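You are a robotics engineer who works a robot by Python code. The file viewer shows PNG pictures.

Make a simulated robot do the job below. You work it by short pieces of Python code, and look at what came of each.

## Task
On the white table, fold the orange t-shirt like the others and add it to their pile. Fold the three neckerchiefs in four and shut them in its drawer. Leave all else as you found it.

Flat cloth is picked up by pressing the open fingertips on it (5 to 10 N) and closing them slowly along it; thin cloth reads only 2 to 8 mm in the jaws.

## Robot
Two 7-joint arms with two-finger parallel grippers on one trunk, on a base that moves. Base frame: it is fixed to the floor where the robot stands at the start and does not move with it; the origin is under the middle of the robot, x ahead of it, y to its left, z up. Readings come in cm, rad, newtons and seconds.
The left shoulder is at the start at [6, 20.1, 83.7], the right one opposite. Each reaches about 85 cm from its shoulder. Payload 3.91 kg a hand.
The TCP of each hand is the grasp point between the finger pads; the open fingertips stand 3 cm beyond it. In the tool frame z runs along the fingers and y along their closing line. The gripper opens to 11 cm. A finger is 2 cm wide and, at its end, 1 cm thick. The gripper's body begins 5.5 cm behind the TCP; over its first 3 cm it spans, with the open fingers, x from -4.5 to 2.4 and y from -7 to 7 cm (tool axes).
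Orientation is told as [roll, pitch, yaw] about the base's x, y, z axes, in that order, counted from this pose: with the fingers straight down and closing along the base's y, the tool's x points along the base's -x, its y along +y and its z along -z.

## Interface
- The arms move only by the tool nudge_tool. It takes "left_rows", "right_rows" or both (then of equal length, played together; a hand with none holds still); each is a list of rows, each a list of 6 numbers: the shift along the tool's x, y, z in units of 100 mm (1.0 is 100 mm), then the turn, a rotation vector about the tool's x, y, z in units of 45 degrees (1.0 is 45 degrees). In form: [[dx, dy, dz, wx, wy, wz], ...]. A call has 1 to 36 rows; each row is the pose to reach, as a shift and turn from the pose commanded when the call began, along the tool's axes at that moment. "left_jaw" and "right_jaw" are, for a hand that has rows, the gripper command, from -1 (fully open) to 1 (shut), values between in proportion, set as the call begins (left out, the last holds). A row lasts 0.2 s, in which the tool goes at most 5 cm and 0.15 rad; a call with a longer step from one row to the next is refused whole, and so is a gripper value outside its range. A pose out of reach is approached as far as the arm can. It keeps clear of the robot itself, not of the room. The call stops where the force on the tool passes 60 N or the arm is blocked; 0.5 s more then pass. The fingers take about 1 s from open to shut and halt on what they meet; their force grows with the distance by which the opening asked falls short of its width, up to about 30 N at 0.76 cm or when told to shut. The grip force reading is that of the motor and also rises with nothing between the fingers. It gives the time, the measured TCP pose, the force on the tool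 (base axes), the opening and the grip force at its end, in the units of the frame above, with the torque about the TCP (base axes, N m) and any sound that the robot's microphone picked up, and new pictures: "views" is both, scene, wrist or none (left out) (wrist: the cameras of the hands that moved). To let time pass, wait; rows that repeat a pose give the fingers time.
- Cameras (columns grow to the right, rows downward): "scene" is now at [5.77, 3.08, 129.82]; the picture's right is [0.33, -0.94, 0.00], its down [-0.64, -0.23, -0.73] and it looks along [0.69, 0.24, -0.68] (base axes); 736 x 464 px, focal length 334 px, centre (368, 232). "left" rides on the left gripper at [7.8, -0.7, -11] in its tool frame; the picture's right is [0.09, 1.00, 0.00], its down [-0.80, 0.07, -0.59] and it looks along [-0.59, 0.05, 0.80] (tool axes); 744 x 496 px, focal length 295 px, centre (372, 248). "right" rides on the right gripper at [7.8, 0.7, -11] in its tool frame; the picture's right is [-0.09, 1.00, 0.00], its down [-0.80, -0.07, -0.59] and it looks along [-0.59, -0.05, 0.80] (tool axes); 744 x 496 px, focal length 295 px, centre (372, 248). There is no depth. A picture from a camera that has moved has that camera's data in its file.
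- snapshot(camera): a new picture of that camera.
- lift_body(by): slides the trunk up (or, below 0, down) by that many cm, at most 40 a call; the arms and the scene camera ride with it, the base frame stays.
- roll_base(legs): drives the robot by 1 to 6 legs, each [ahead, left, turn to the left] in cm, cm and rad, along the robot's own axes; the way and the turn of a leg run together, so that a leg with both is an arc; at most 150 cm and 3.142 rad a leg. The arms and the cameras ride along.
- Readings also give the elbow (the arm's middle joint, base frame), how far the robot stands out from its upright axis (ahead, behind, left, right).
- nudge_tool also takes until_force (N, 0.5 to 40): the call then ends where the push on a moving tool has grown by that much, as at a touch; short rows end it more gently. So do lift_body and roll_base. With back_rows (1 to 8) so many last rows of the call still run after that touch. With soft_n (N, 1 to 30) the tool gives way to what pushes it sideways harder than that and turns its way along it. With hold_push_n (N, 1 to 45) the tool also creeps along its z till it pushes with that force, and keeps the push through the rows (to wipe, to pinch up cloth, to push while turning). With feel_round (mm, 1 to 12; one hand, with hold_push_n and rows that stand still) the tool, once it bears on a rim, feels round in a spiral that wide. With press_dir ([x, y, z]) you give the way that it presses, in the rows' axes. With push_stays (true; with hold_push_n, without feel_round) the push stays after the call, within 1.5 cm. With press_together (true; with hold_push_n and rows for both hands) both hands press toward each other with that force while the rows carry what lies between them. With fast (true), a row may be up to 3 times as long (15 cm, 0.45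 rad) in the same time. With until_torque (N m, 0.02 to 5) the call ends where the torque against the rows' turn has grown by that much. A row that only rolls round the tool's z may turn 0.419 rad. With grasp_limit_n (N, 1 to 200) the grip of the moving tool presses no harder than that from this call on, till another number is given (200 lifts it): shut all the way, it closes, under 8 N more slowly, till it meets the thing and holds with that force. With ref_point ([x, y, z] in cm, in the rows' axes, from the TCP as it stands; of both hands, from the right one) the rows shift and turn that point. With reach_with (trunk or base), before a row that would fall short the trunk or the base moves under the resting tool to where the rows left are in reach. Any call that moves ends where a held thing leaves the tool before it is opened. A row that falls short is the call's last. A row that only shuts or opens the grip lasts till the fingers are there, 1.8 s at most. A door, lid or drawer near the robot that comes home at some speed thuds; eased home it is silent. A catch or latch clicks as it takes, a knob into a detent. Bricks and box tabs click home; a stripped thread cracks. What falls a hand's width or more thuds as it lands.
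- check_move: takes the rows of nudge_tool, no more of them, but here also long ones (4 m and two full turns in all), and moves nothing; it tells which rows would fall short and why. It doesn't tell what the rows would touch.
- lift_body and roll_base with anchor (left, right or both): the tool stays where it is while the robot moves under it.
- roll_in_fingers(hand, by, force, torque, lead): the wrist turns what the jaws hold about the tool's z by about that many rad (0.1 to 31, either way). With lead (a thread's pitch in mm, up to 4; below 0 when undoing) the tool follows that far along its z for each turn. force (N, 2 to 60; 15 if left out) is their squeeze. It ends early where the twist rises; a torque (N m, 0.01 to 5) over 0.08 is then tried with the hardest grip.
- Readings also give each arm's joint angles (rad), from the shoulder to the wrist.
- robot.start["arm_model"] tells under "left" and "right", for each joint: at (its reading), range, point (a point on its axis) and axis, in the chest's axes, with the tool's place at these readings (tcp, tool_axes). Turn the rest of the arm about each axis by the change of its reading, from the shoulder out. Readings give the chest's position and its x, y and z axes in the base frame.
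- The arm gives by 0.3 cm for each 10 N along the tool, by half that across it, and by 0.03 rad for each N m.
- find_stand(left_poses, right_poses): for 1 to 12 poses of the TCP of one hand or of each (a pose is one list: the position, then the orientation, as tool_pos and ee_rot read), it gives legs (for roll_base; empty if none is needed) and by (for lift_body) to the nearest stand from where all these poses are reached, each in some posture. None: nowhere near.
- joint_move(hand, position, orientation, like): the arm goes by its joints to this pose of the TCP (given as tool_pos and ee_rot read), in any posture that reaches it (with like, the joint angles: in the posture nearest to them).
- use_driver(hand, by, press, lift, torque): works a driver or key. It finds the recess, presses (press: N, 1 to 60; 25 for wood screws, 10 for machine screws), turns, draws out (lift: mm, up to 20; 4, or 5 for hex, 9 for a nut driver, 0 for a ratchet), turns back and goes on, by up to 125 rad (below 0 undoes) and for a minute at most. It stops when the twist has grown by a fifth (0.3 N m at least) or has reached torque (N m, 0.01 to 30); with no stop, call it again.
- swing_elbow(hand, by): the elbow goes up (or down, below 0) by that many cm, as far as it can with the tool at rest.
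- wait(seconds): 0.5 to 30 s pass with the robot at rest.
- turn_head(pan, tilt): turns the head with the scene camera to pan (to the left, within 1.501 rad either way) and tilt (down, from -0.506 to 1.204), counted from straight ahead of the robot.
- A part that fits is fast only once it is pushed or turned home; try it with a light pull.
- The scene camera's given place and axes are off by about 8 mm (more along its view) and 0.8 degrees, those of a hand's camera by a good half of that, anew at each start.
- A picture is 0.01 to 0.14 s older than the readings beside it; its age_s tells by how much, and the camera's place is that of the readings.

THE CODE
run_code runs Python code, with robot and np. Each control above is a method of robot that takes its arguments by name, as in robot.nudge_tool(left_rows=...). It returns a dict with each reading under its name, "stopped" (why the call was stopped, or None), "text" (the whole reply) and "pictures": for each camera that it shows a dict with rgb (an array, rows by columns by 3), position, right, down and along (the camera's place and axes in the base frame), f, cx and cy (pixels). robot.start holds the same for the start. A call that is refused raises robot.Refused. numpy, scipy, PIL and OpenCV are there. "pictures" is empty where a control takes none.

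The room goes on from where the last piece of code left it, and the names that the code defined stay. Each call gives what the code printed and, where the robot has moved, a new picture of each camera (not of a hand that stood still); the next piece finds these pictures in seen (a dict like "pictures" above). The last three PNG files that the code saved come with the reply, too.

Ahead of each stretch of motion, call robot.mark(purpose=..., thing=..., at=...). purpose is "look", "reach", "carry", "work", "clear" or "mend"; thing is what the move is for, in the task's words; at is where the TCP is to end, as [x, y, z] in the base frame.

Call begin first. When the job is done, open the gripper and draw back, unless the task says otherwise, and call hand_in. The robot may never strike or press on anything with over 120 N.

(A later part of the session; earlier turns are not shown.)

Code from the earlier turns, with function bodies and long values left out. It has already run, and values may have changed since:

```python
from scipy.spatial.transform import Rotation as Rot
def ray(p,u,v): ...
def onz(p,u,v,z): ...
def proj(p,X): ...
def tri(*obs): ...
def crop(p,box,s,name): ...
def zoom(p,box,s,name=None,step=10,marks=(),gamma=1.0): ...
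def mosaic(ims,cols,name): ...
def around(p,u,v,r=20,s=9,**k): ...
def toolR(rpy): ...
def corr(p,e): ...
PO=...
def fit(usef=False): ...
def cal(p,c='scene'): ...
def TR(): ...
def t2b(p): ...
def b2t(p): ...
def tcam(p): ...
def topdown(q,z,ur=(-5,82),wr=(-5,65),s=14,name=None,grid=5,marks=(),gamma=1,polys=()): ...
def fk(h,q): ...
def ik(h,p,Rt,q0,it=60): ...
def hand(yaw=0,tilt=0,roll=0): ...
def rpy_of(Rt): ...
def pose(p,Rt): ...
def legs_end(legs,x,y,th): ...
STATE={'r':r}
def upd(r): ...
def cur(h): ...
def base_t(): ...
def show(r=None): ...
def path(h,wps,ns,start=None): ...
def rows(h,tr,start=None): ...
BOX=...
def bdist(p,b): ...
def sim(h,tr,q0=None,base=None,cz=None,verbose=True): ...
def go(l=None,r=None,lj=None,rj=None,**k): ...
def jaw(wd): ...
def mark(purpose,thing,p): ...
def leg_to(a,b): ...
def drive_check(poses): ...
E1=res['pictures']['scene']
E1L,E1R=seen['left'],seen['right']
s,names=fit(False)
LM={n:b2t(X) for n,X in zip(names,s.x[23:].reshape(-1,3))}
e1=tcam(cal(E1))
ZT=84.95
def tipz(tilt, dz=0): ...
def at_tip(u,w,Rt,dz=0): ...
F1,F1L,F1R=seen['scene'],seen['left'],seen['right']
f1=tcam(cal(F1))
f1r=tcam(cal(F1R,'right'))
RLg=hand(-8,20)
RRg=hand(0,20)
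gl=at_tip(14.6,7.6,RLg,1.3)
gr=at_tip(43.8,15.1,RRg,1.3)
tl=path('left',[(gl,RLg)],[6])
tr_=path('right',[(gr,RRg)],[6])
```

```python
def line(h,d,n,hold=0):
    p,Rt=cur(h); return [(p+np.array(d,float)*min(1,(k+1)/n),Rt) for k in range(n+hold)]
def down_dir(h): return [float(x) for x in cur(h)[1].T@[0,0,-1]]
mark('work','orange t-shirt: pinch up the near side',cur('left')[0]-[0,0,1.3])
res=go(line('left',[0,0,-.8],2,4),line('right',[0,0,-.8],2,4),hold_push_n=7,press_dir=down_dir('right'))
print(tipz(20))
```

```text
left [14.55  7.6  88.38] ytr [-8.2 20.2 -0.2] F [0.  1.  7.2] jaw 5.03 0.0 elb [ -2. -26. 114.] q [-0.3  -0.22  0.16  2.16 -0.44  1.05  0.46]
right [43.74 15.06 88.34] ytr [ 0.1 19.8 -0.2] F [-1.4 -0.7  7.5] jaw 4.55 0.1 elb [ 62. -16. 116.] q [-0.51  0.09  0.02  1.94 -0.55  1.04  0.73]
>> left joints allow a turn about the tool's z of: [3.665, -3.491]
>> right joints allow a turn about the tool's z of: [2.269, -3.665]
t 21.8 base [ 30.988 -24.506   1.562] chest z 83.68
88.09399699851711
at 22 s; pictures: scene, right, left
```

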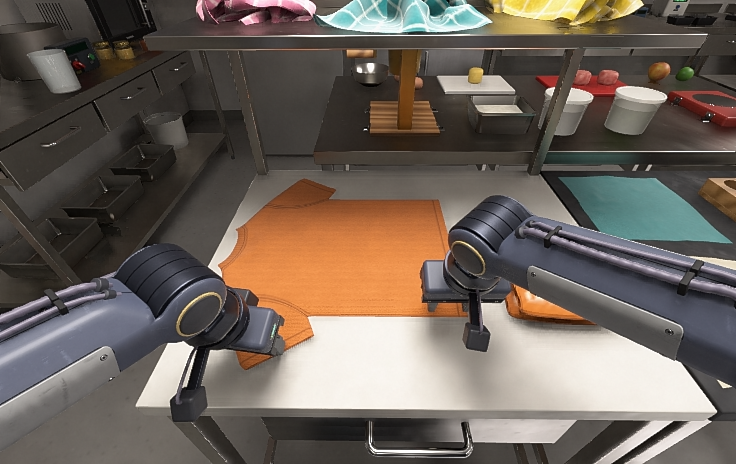

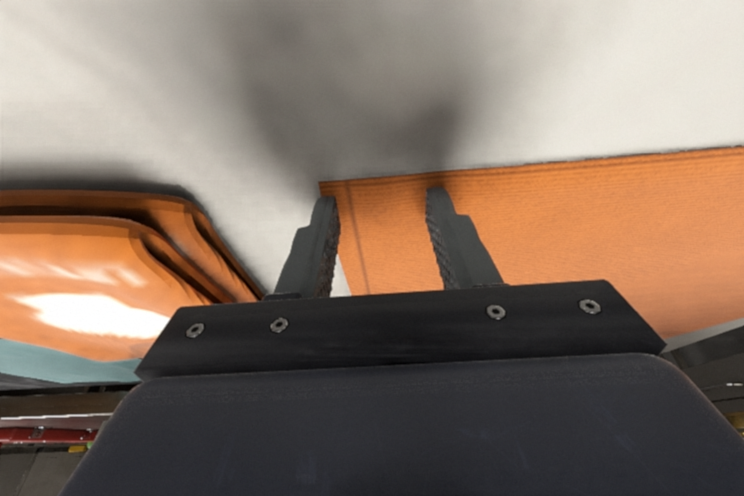

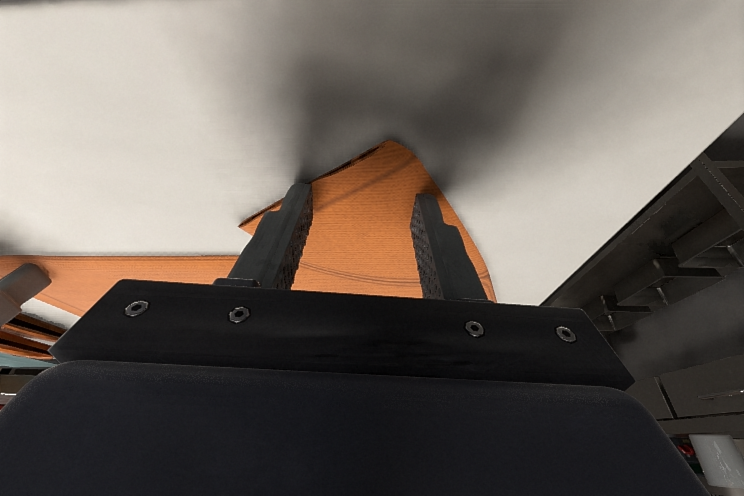

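```python
pl,Rl=cur('left');pr,Rr_=cur('right')
tl=[(pl,Rl)]*7
tr_=[(pr+np.array([-1.9*k,0,0]),Rr_) for k in (0.1,.3,.5,.7,.9,1,1)]
res=go(tl,tr_,lj=1,rj=1,hold_push_n=7,press_dir=down_dir('right'),grasp_limit_n=7.5)
```

```text
left [14.62  7.57 88.38] ytr [-8.3 20.1  0. ] F [0.6 0.6 6.2] jaw 0.37 17.3 elb [ -2. -26. 114.] q [-0.3  -0.22  0.17  2.16 -0.44  1.05  0.46]
right [41.88 15.04 88.36] ytr [ 0.  19.9 -0.1] F [-0.2  1.   6.8] jaw 0.41 7.0 elb [ 61. -15. 116.] q [-0.54  0.12  0.04  1.93 -0.56  1.04  0.79]
>> left joints allow a turn about the tool's z of: [3.665, -3.491]
>> right joints allow a turn about the tool's z of: [2.269, -3.84]
t 25.3 base [ 30.988 -24.506   1.562] chest z 83.69
at 25 s; pictures: scene, right, left
```

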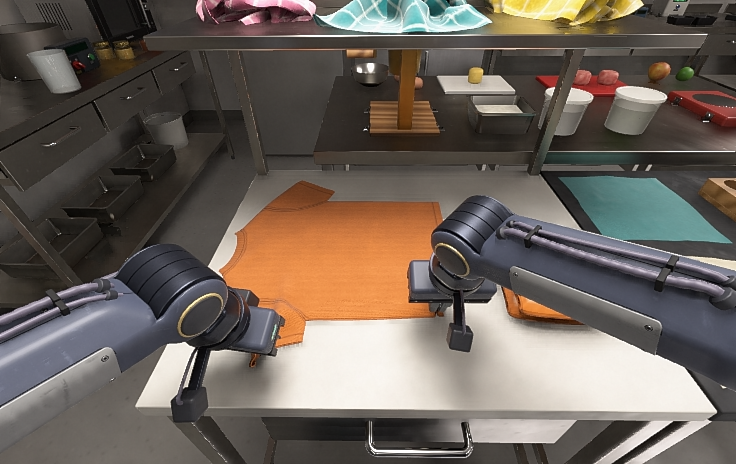

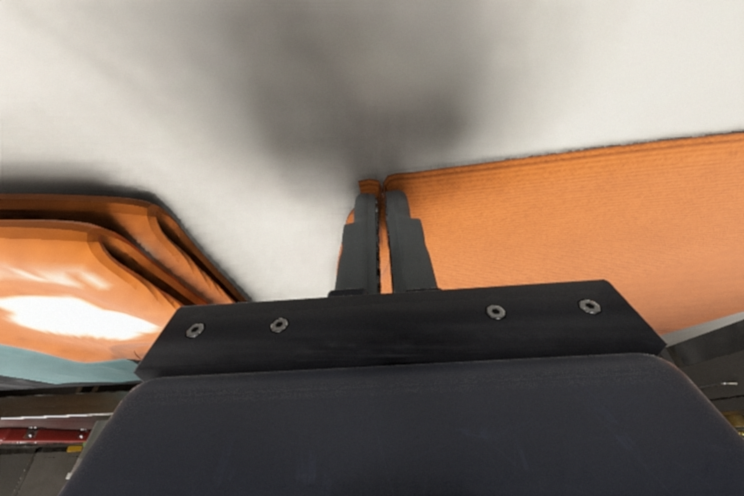

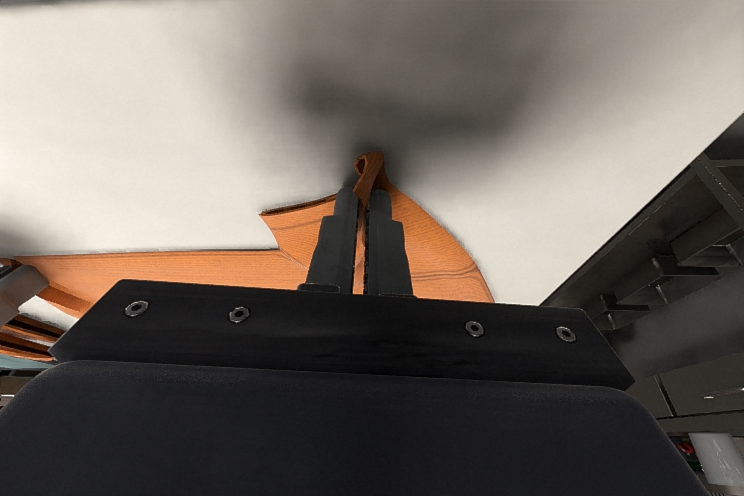

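```python
def scn(): return tcam(cal(seen['scene']))
topdown(scn(),85.3,ur=(-3,60),wr=(0,62),s=17,name='a.png')
zoom(seen['right'],(280,140,480,310),6,'b.png',step=20)
```

```text
at 25 s; pictures: a.png, b.png
```

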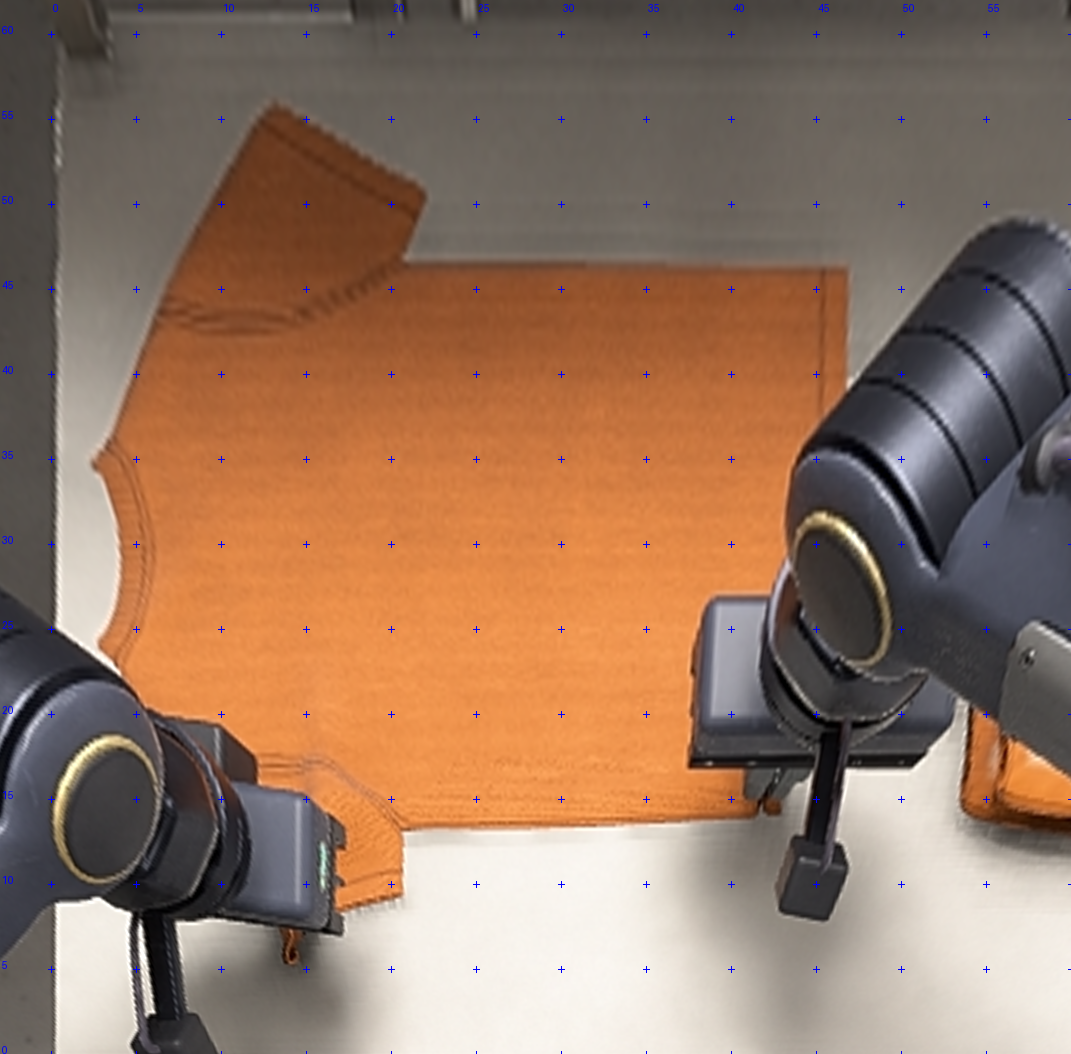

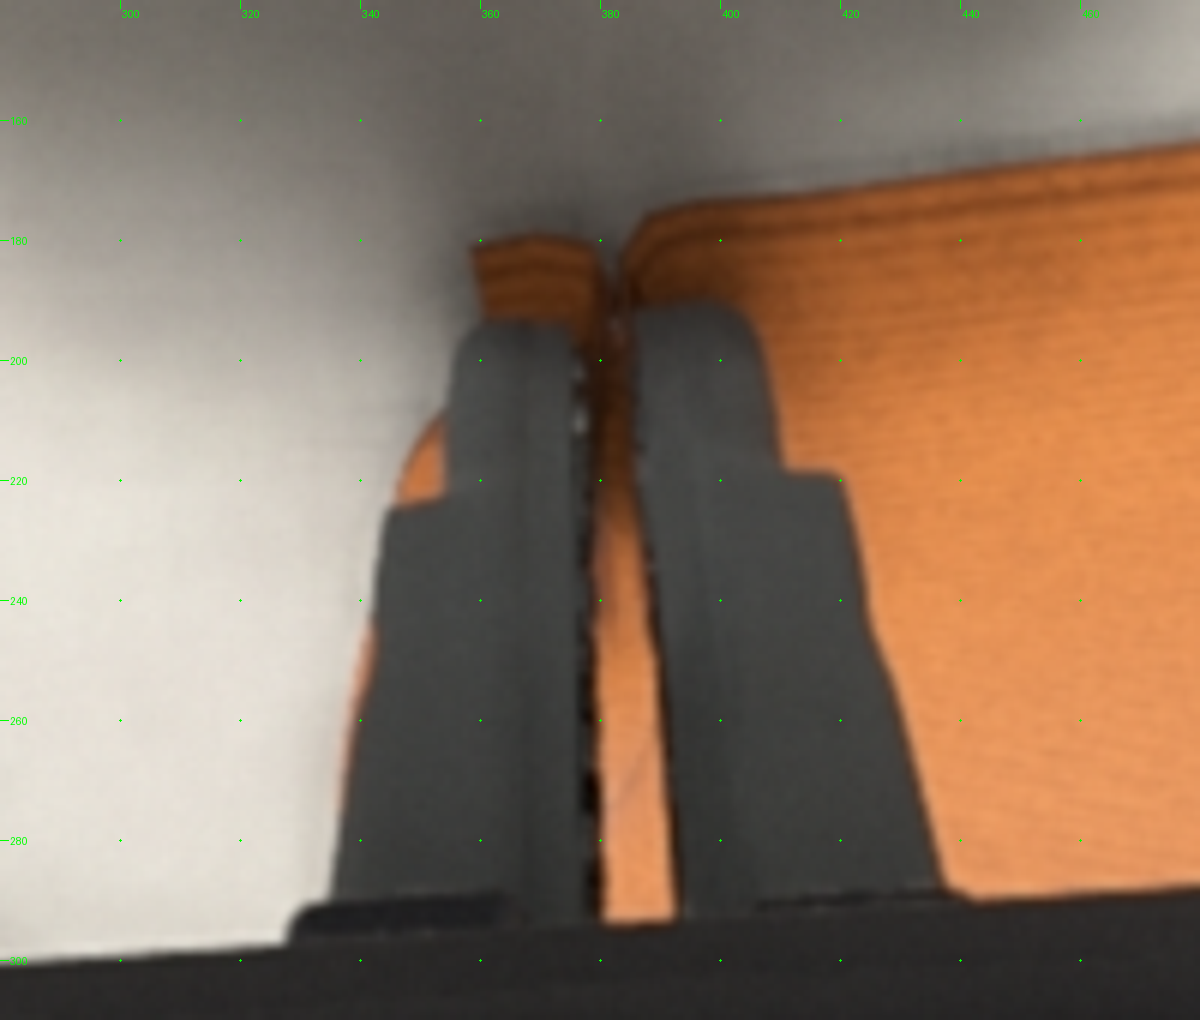

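```python
def tip_path(h,wps,ns):
    """waypoints (u,w,height of the tip's middle over the table,R)"""
    return path(h,[(np.array([u,w,ZT+z])-Rt@[0,0,3.0],Rt) for u,w,z,Rt in wps],ns)
def tip(h):
    p,Rt=cur(h); return p+Rt@[0,0,3.0]-[0,0,ZT]
print(tip('left'),tip('right'))
tl=tip_path('left',[(14.8,12.5,6.5,hand(-6,16)),(15,21.5,12,hand(-2,8))],[4,5])
tr_=tip_path('right',[(41.8,17.3,4,hand(0,15)),(41.7,21.8,7,hand(0,5))],[4,5])
sim('left',tl);sim('right',tr_)
mark('work','orange t-shirt: fold the near side in',tl[-1][0])
res=go(tl,tr_,lj=1,rj=1,grasp_limit_n=20)
zoom(seen['scene'],(170,150,540,400),4,'a.png',step=50)
```

```text
[14.767  8.592  0.613] [41.889 16.063  0.589]
left ik err 0.00 reach 33..52 {} q [-0.29  0.27  0.16  1.29 -0.41  1.6   0.38]
right ik err 0.00 reach 38..51 {} q [-0.46  0.38  0.03  1.35 -0.36  1.5   0.51]
left [14.89 21.11 99.63] ytr [-1.8  7.8  0. ] F [-0.1 -0.  -0.2] jaw 0.37 18.7 elb [  2. -10. 115.] q [-0.29  0.26  0.16  1.3  -0.41  1.6   0.38]
right [41.71 21.57 94.65] ytr [0.1 5.1 0.2] F [-0.1  0.2  0.3] jaw 0.33 16.8 elb [ 57.  -8. 115.] q [-0.46  0.38  0.04  1.37 -0.36  1.49  0.51]
>> left joints allow a turn about the tool's z of: [3.491, -2.618]
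>> right joints allow a turn about the tool's z of: [2.618, -3.665]
t 28.3 base [ 30.988 -24.506   1.562] chest z 83.68
at 28 s; pictures: scene, right, left, a.png
```

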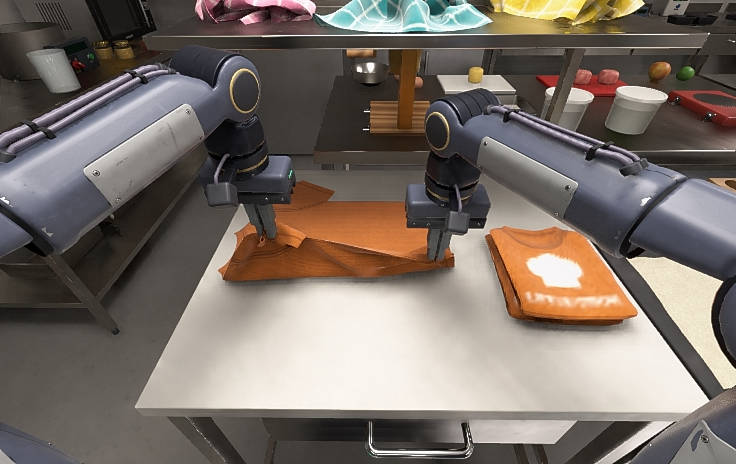

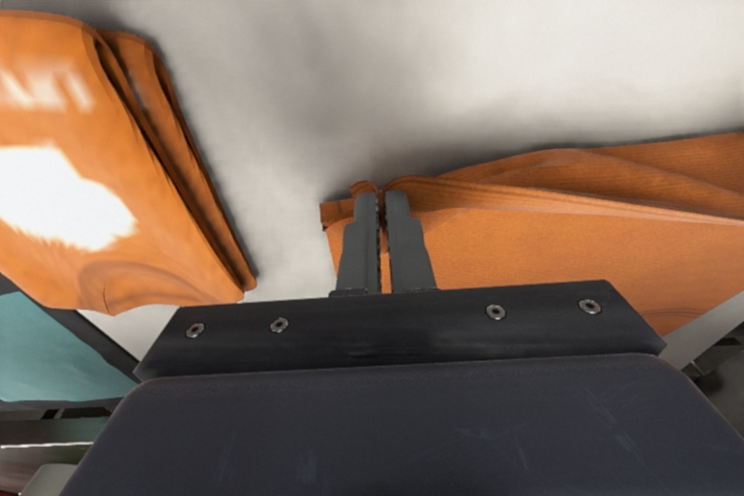

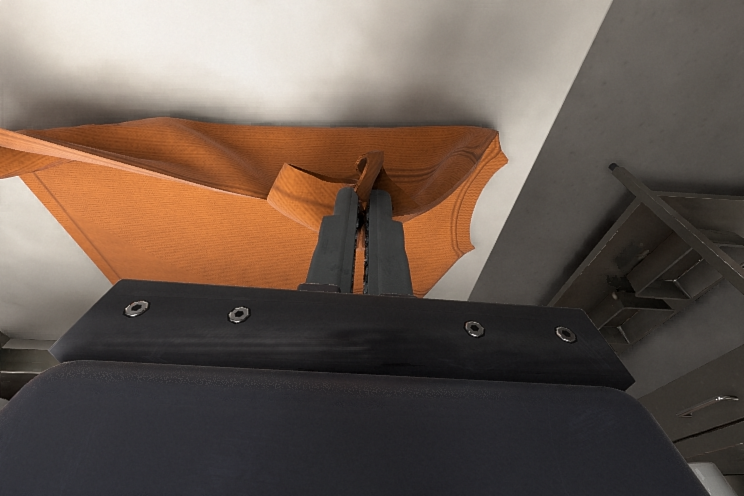

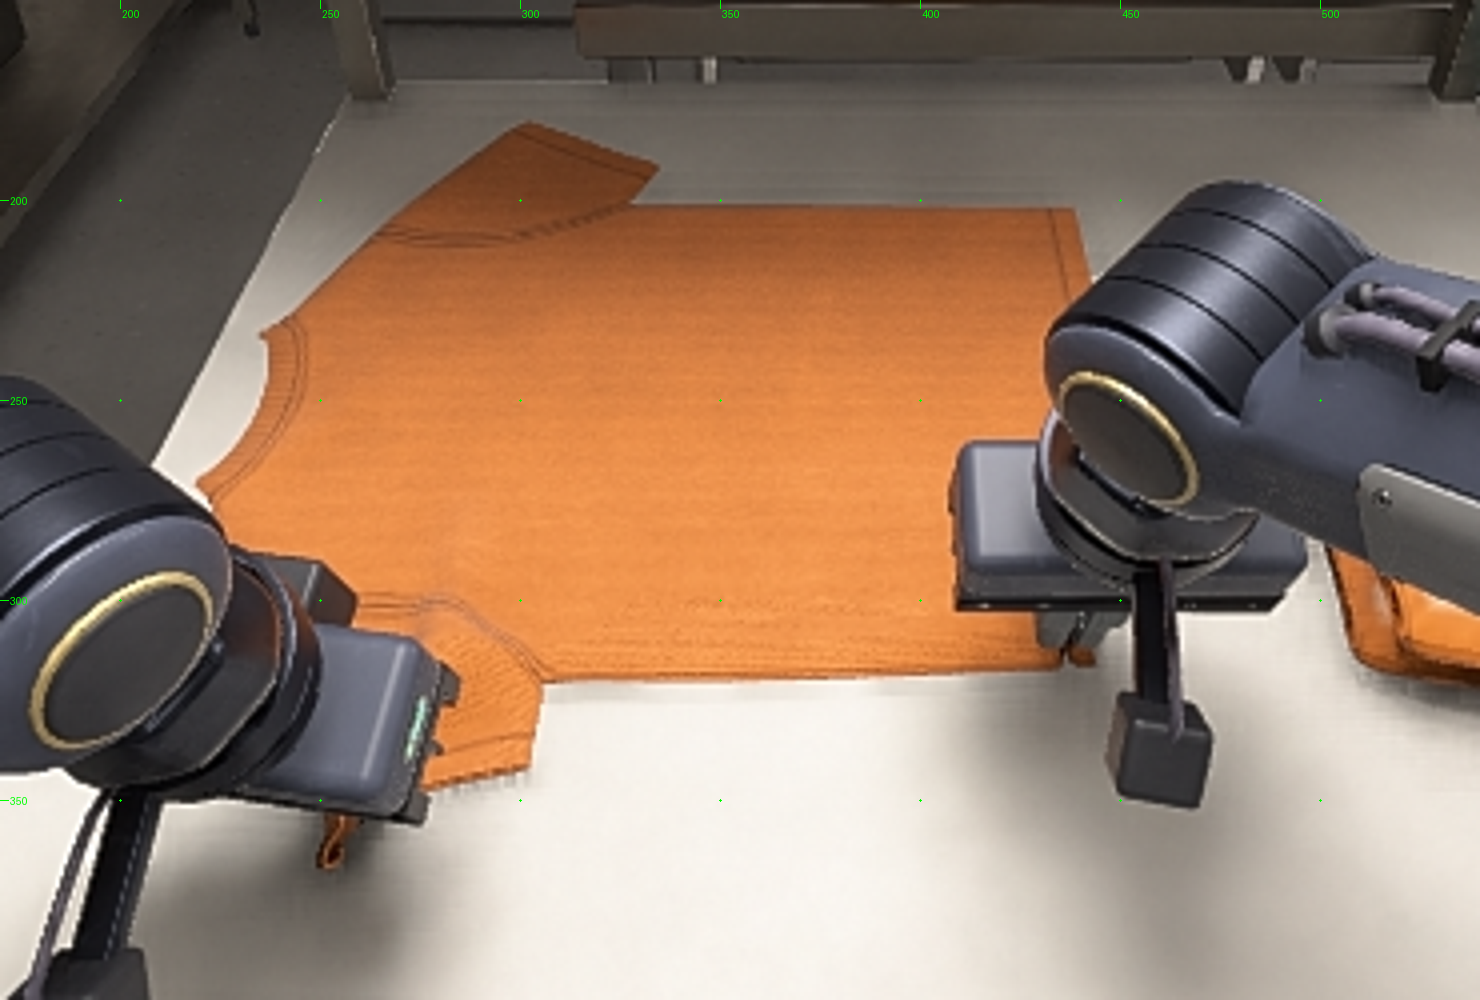

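```python
def snap(c='scene'):
    r=robot.snapshot(camera=c); return r['pictures'][c]
def tsnap(c='scene'): return tcam(cal(snap(c),c))
G1=scn()
zoom(G1,(190,160,520,330),4.4,'a.png',step=50)
topdown(G1,85.6,ur=(-3,60),wr=(10,62),s=17,name='b.png')
zoom(G1,(470,210,650,340),7,'c.png',step=10)
```

```text
at 28 s; pictures: a.png, b.png, c.png
```

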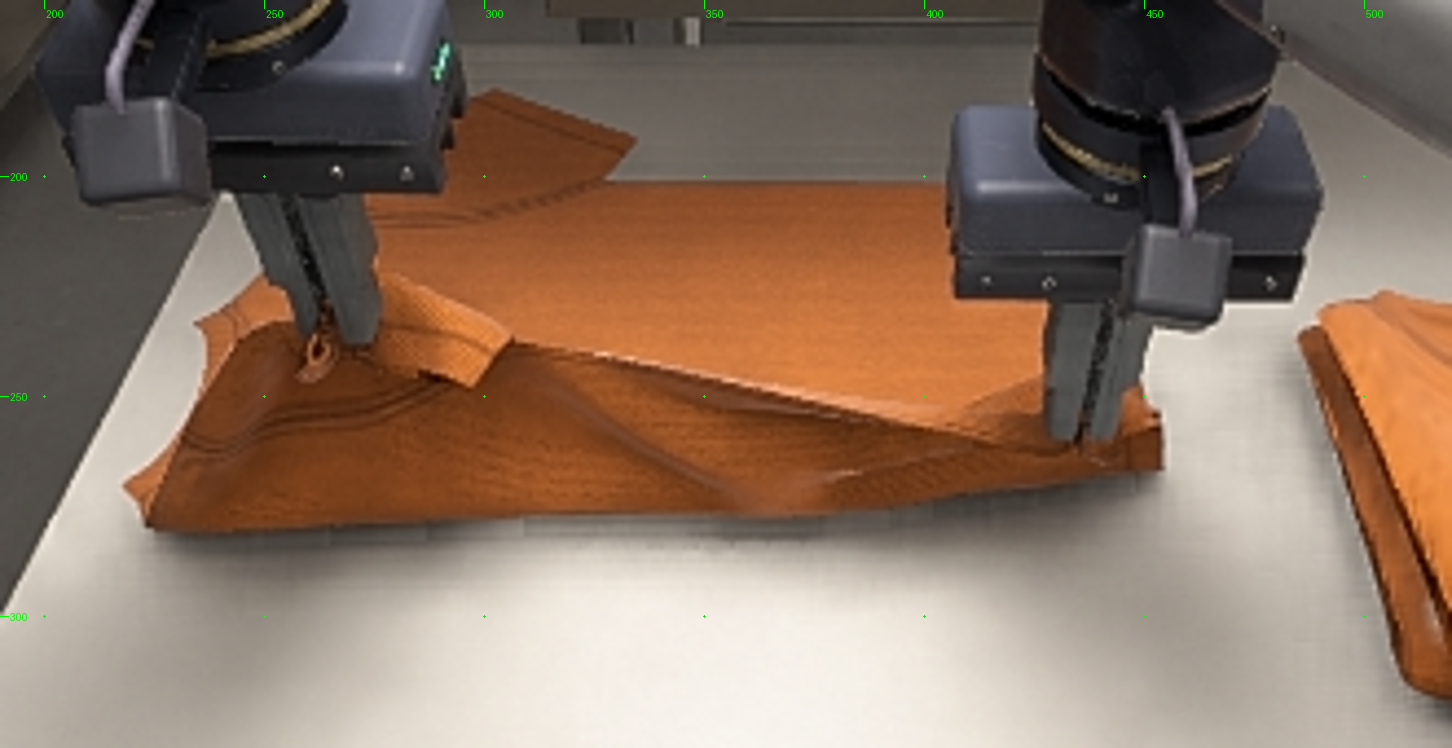

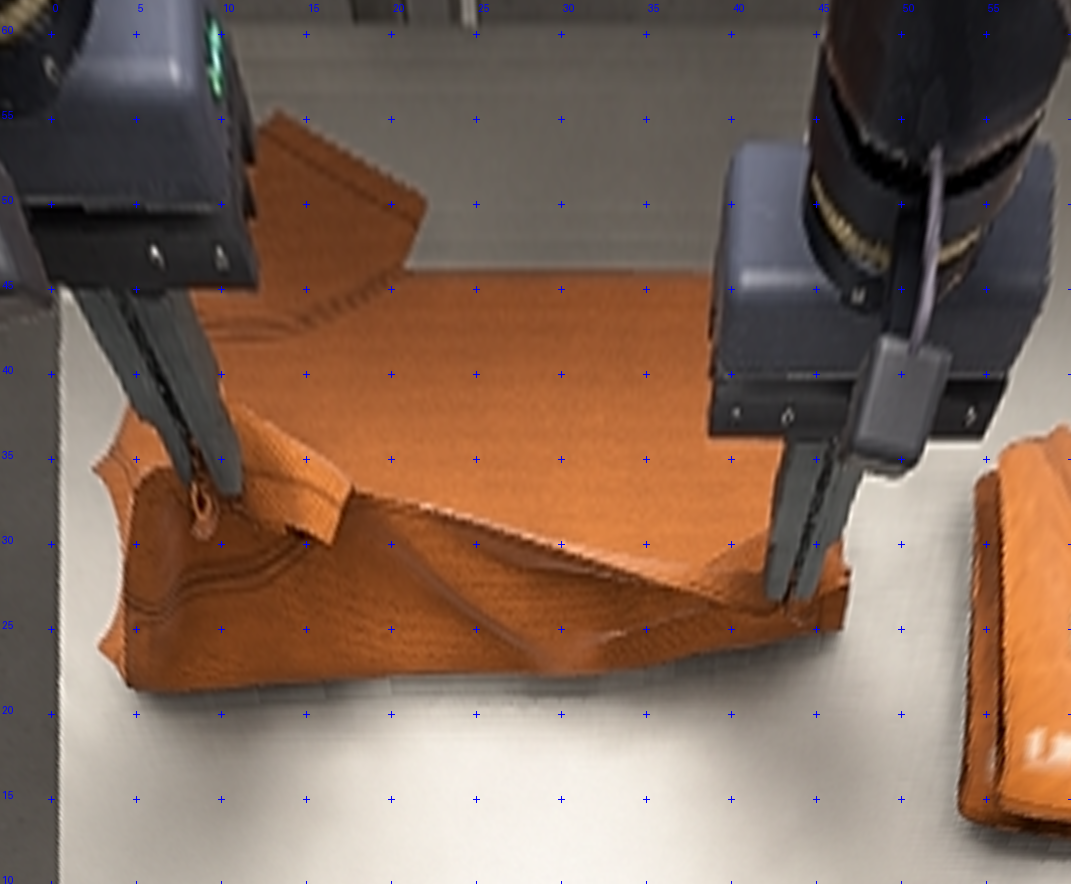

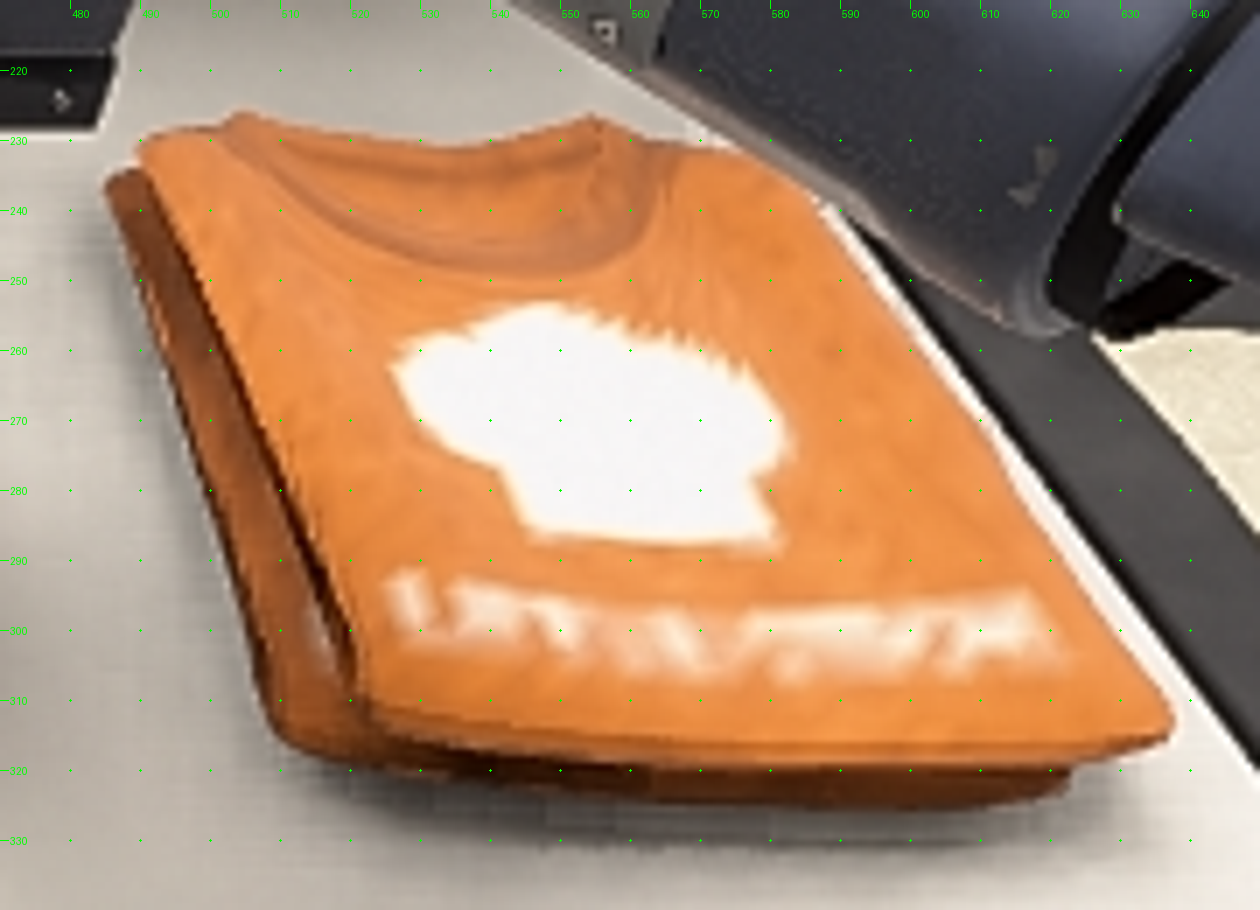

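```python
tl=tip_path('left',[(15,29,8,hand(0,3)),(15,34.3,3.2,hand(0,-6))],[4,5])
tr_=tip_path('right',[(41.7,25,5.2,hand(0,-12)),(41.7,27.3,2.6,hand(0,-26))],[4,5])
sim('left',tl);sim('right',tr_)
c=robot.check_move(left_rows=rows('left',tl),right_rows=rows('right',tr_)); print(c['text'])
```

```text
left ik err 0.00 reach 53..62 {'shelf': (-1.2, 'wrist', 4)} q [-0.2   0.87  0.1   0.61 -0.4   1.85  0.22]
right ik err 3.49 reach 53..63 {'shelf': (0.8, 'wrist', 3)} q [-0.38  0.99 -0.25  0.54 -0.03  1.98  0.25]
right hand would fall short: row 8, 9 (row 8: joint 6 at its end (1 is at the shoulder); short by 0.7 cm and 0.035 rad; the last pose is in reach with the trunk moved by 10.0 cm; with reach_with the robot looks for a place from which the rows are in reach)
at 28 s; pictures: scene
```

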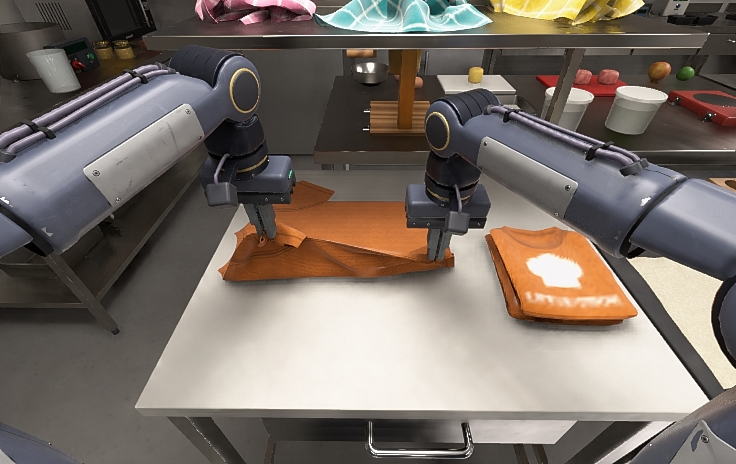

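```python
p,Rt=cur('left'); wc=p+Rt@[0,0,-20.5]
ms=[proj(G1,wc)]+[proj(G1,wc+Rt@[5*np.cos(a),0,5*np.sin(a)]) for a in np.arange(0,6.28,.5)]
p,Rt=cur('right'); wc=p+Rt@[0,0,-20.5]
ms+=[proj(G1,wc)]+[proj(G1,wc+Rt@[5*np.cos(a),0,5*np.sin(a)]) for a in np.arange(0,6.28,.5)]
zoom(G1,(130,20,560,200),3.3,'a.png',step=50,marks=ms,gamma=.7)
tl=tip_path('left',[(15,29,6.5,hand(0,8)),(15,32.5,4,hand(0,3)),(15,34.3,3.0,hand(0,-6))],[4,3,2])
tr_=tip_path('right',[(41.7,25,4.8,hand(0,-5)),(41.7,27.3,2.6,hand(0,-20))],[4,5])
sim('left',tl);sim('right',tr_)
c=robot.check_move(left_rows=rows('left',tl),right_rows=rows('right',tr_)); print(c['text'])
```

```text
left ik err 0.00 reach 52..62 {'shelf': (1.1, 'wrist', 5)} q [-0.2   0.86  0.1   0.62 -0.4   1.84  0.22]
right ik err 0.21 reach 52..61 {'shelf': (1.8, 'wrist', 5)} q [-0.33  0.87 -0.01  0.72 -0.21  1.98  0.33]
every row is in reach
at 28 s; pictures: scene, a.png
```

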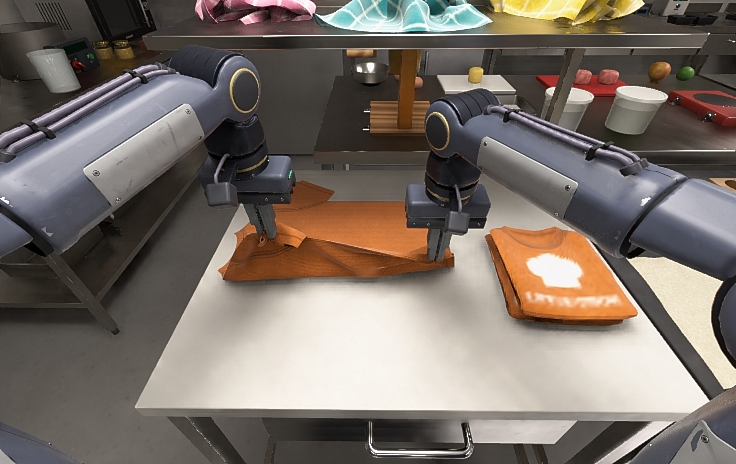

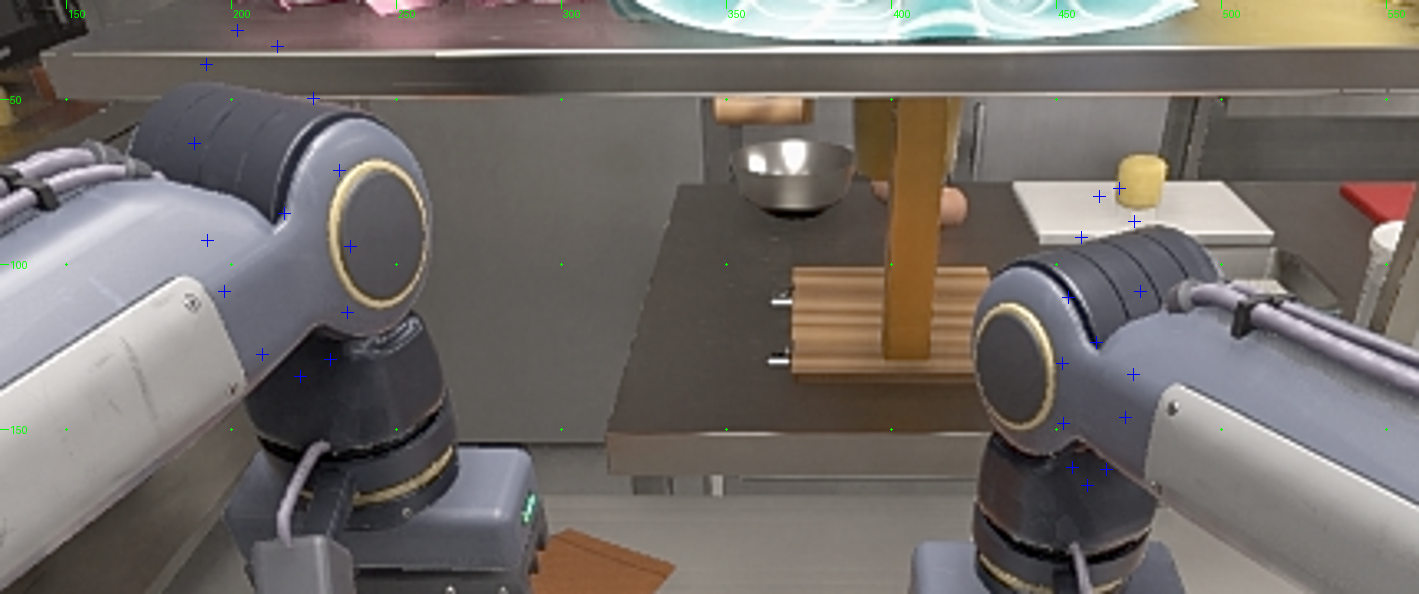

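```python
import inspect
def sim(h,tr,q0=None,base=None,cz=None,verbose=True):
    r=STATE['r']; bu,bw,bth=base or base_t(); cz=cz or r['chest position'][2]
    Rb=Rot.from_euler('z',bth).as_matrix(); ob=np.array([bu,bw,cz])
    q=np.array(q0 if q0 is not None else r[h+'_joint angles']); worst={};emax=0;dmin=99;dmax=0;jm=0;j6=[]
    for i,(p,Rt) in enumerate(tr):
        qo=q;q,e,er,pts=ik(h,Rb.T@(p-ob),Rb.T@Rt,q); emax=max(emax,e); pts=pts@Rb.T+ob; jm=max(jm,np.abs(q-qo).max()); j6.append(q[5])
        dd=np.linalg.norm(pts[5]-pts[1]);dmin=min(dmin,dd);dmax=max(dmax,dd)
        sg=-1 if h=='left' else 1
        sph=[('wrist',pts[5],4.8),('elbow',pts[3],7.2)]+[('fore',pts[3]+(pts[5]-pts[3])*k,5.4) for k in(.25,.5,.75)]+[('flange',p+Rt@[0,0,-14],4.3),('cam',p+Rt@[8.3,.7*sg,-11.5],2.5)]
        sph+=[('body',p+Rt@[x,y,z],1.5) for x in(-3,1) for y in(-5.6,5.6) for z in(-7,-10)]
        for n,c,rad in sph:
            for bn,b in BOX.items():
                d=bdist(c,b)-rad
                if d<worst.get(bn,(99,))[0]: worst[bn]=(round(d,1),n,i)
    if verbose: print(h,'ikerr %.2f'%emax,'reach %.0f..%.0f'%(dmin,dmax),'dq %.2f j6 %.2f..%.2f'%(jm,min(j6),max(j6)),{k:(float(v[0]),)+v[1:] for k,v in worst.items() if v[0]<4},'q',q.round(2))
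    return q
mark('work','orange t-shirt: fold the near side in',tl[-1][0])
res=go(tl,tr_)
q=tsnap(); zoom(q,(190,160,520,330),4.4,'a.png',step=50); topdown(q,85.8,ur=(-3,60),wr=(10,62),s=17,name='b.png')
```

```text
left [15.01 34.61 90.99] ytr [-0.2 -6.  -0.1] F [ 0.3 -0.7 -0.4] jaw 0.37 19.0 elb [  8.   6. 106.] q [-0.2   0.85  0.1   0.64 -0.39  1.84  0.22]
right [41.65 28.28 90.39] ytr [ -0.2 -20.1  -0.3] F [-0.1  0.2  0.3] jaw 0.33 16.6 elb [ 51.   5. 107.] q [-0.32  0.86  0.02  0.75 -0.23  1.98  0.35]
>> left joints allow a turn about the tool's z of: [3.316, -2.967]
>> right joints allow a turn about the tool's z of: [2.967, -3.316]
t 30.6 base [ 30.988 -24.506   1.562] chest z 83.68
at 31 s; pictures: scene, right, left, a.png, b.png
```

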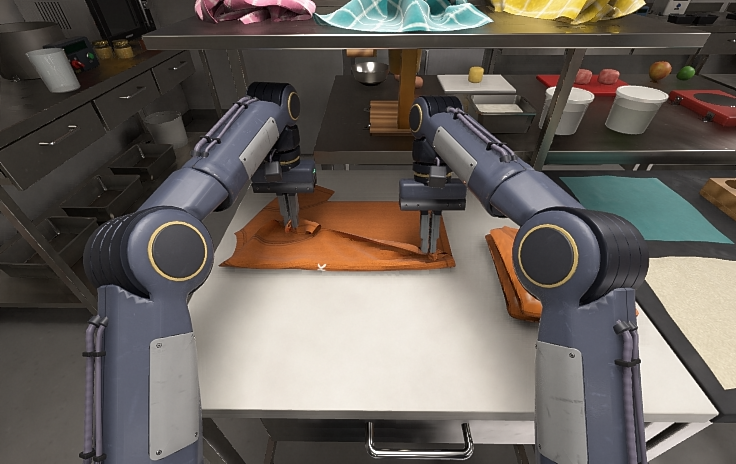

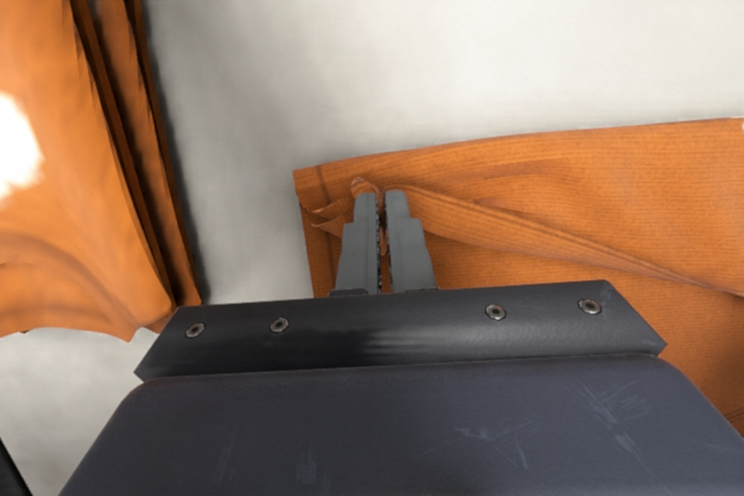

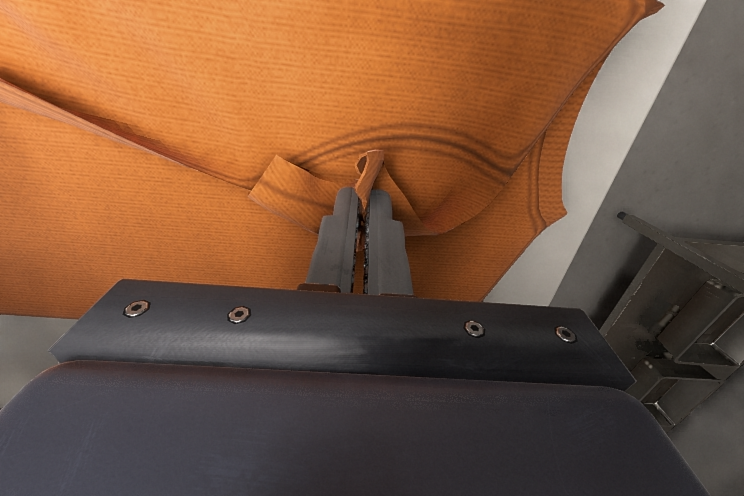

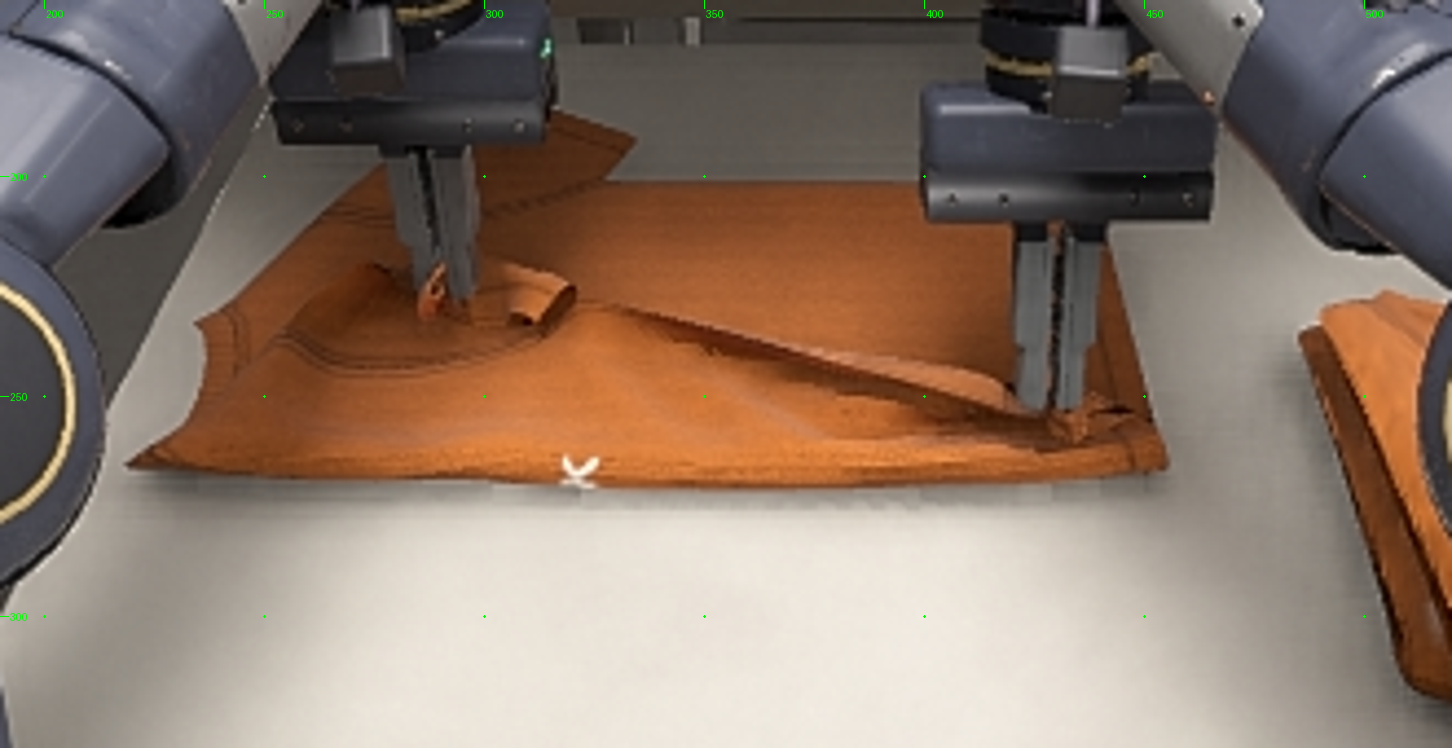

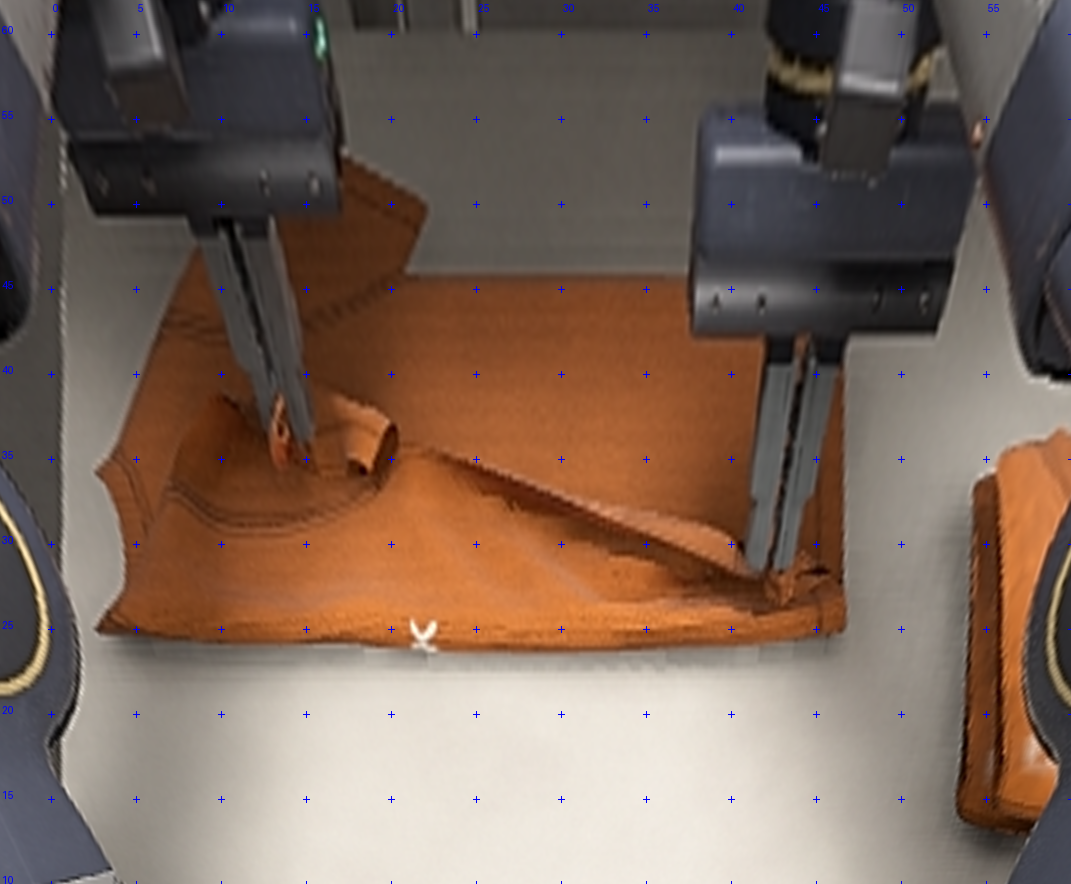

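```python
tl=tip_path('left',[(15,32.2,5.0,hand(0,-3)),(15,30.6,3.6,hand(0,-12))],[2,3])
tr_=tip_path('right',[(41.7,25.8,3.6,hand(0,-20)),(41.7,24.6,2.8,hand(0,-24))],[2,3])
sim('left',tl);sim('right',tr_)
c=robot.check_move(left_rows=rows('left',tl),right_rows=rows('right',tr_)); print(c['text'])
mark('work','orange t-shirt: set the near fold',tl[-1][0])
res=go(tl,tr_)
q=tsnap(); zoom(q,(190,160,520,330),4.4,'a.png',step=50); topdown(q,85.8,ur=(-3,60),wr=(10,62),s=17,name='b.png')
```

```text
left ikerr 0.00 reach 60..61 dq 0.08 j6 1.76..1.91 {'shelf': (1.4, 'wrist', 1)} q [-0.2   0.81  0.1   0.72 -0.36  1.91  0.25]
right ikerr 0.44 reach 60..60 dq 0.04 j6 1.97..1.98 {} q [-0.37  0.83 -0.1   0.82 -0.13  1.98  0.33]
every row is in reach
left [15.   31.2  91.48] ytr [  0.2 -11.9  -0. ] F [ 0.3 -0.3  0.3] jaw 0.37 18.8 elb [  8.   5. 108.] q [-0.2   0.79  0.1   0.74 -0.36  1.9   0.26]
right [41.75 25.89 90.5 ] ytr [ -0.1 -24.    0.2] F [-0.   0.2  0.2] jaw 0.33 16.7 elb [ 52.   5. 108.] q [-0.32  0.81  0.03  0.84 -0.2   2.    0.38]
>> left joints allow a turn about the tool's z of: [3.316, -2.967]
>> right joints allow a turn about the tool's z of: [2.967, -3.316]
t 32.1 base [ 30.988 -24.506   1.562] chest z 83.68
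at 32 s; pictures: scene, right, left, a.png, b.png
```

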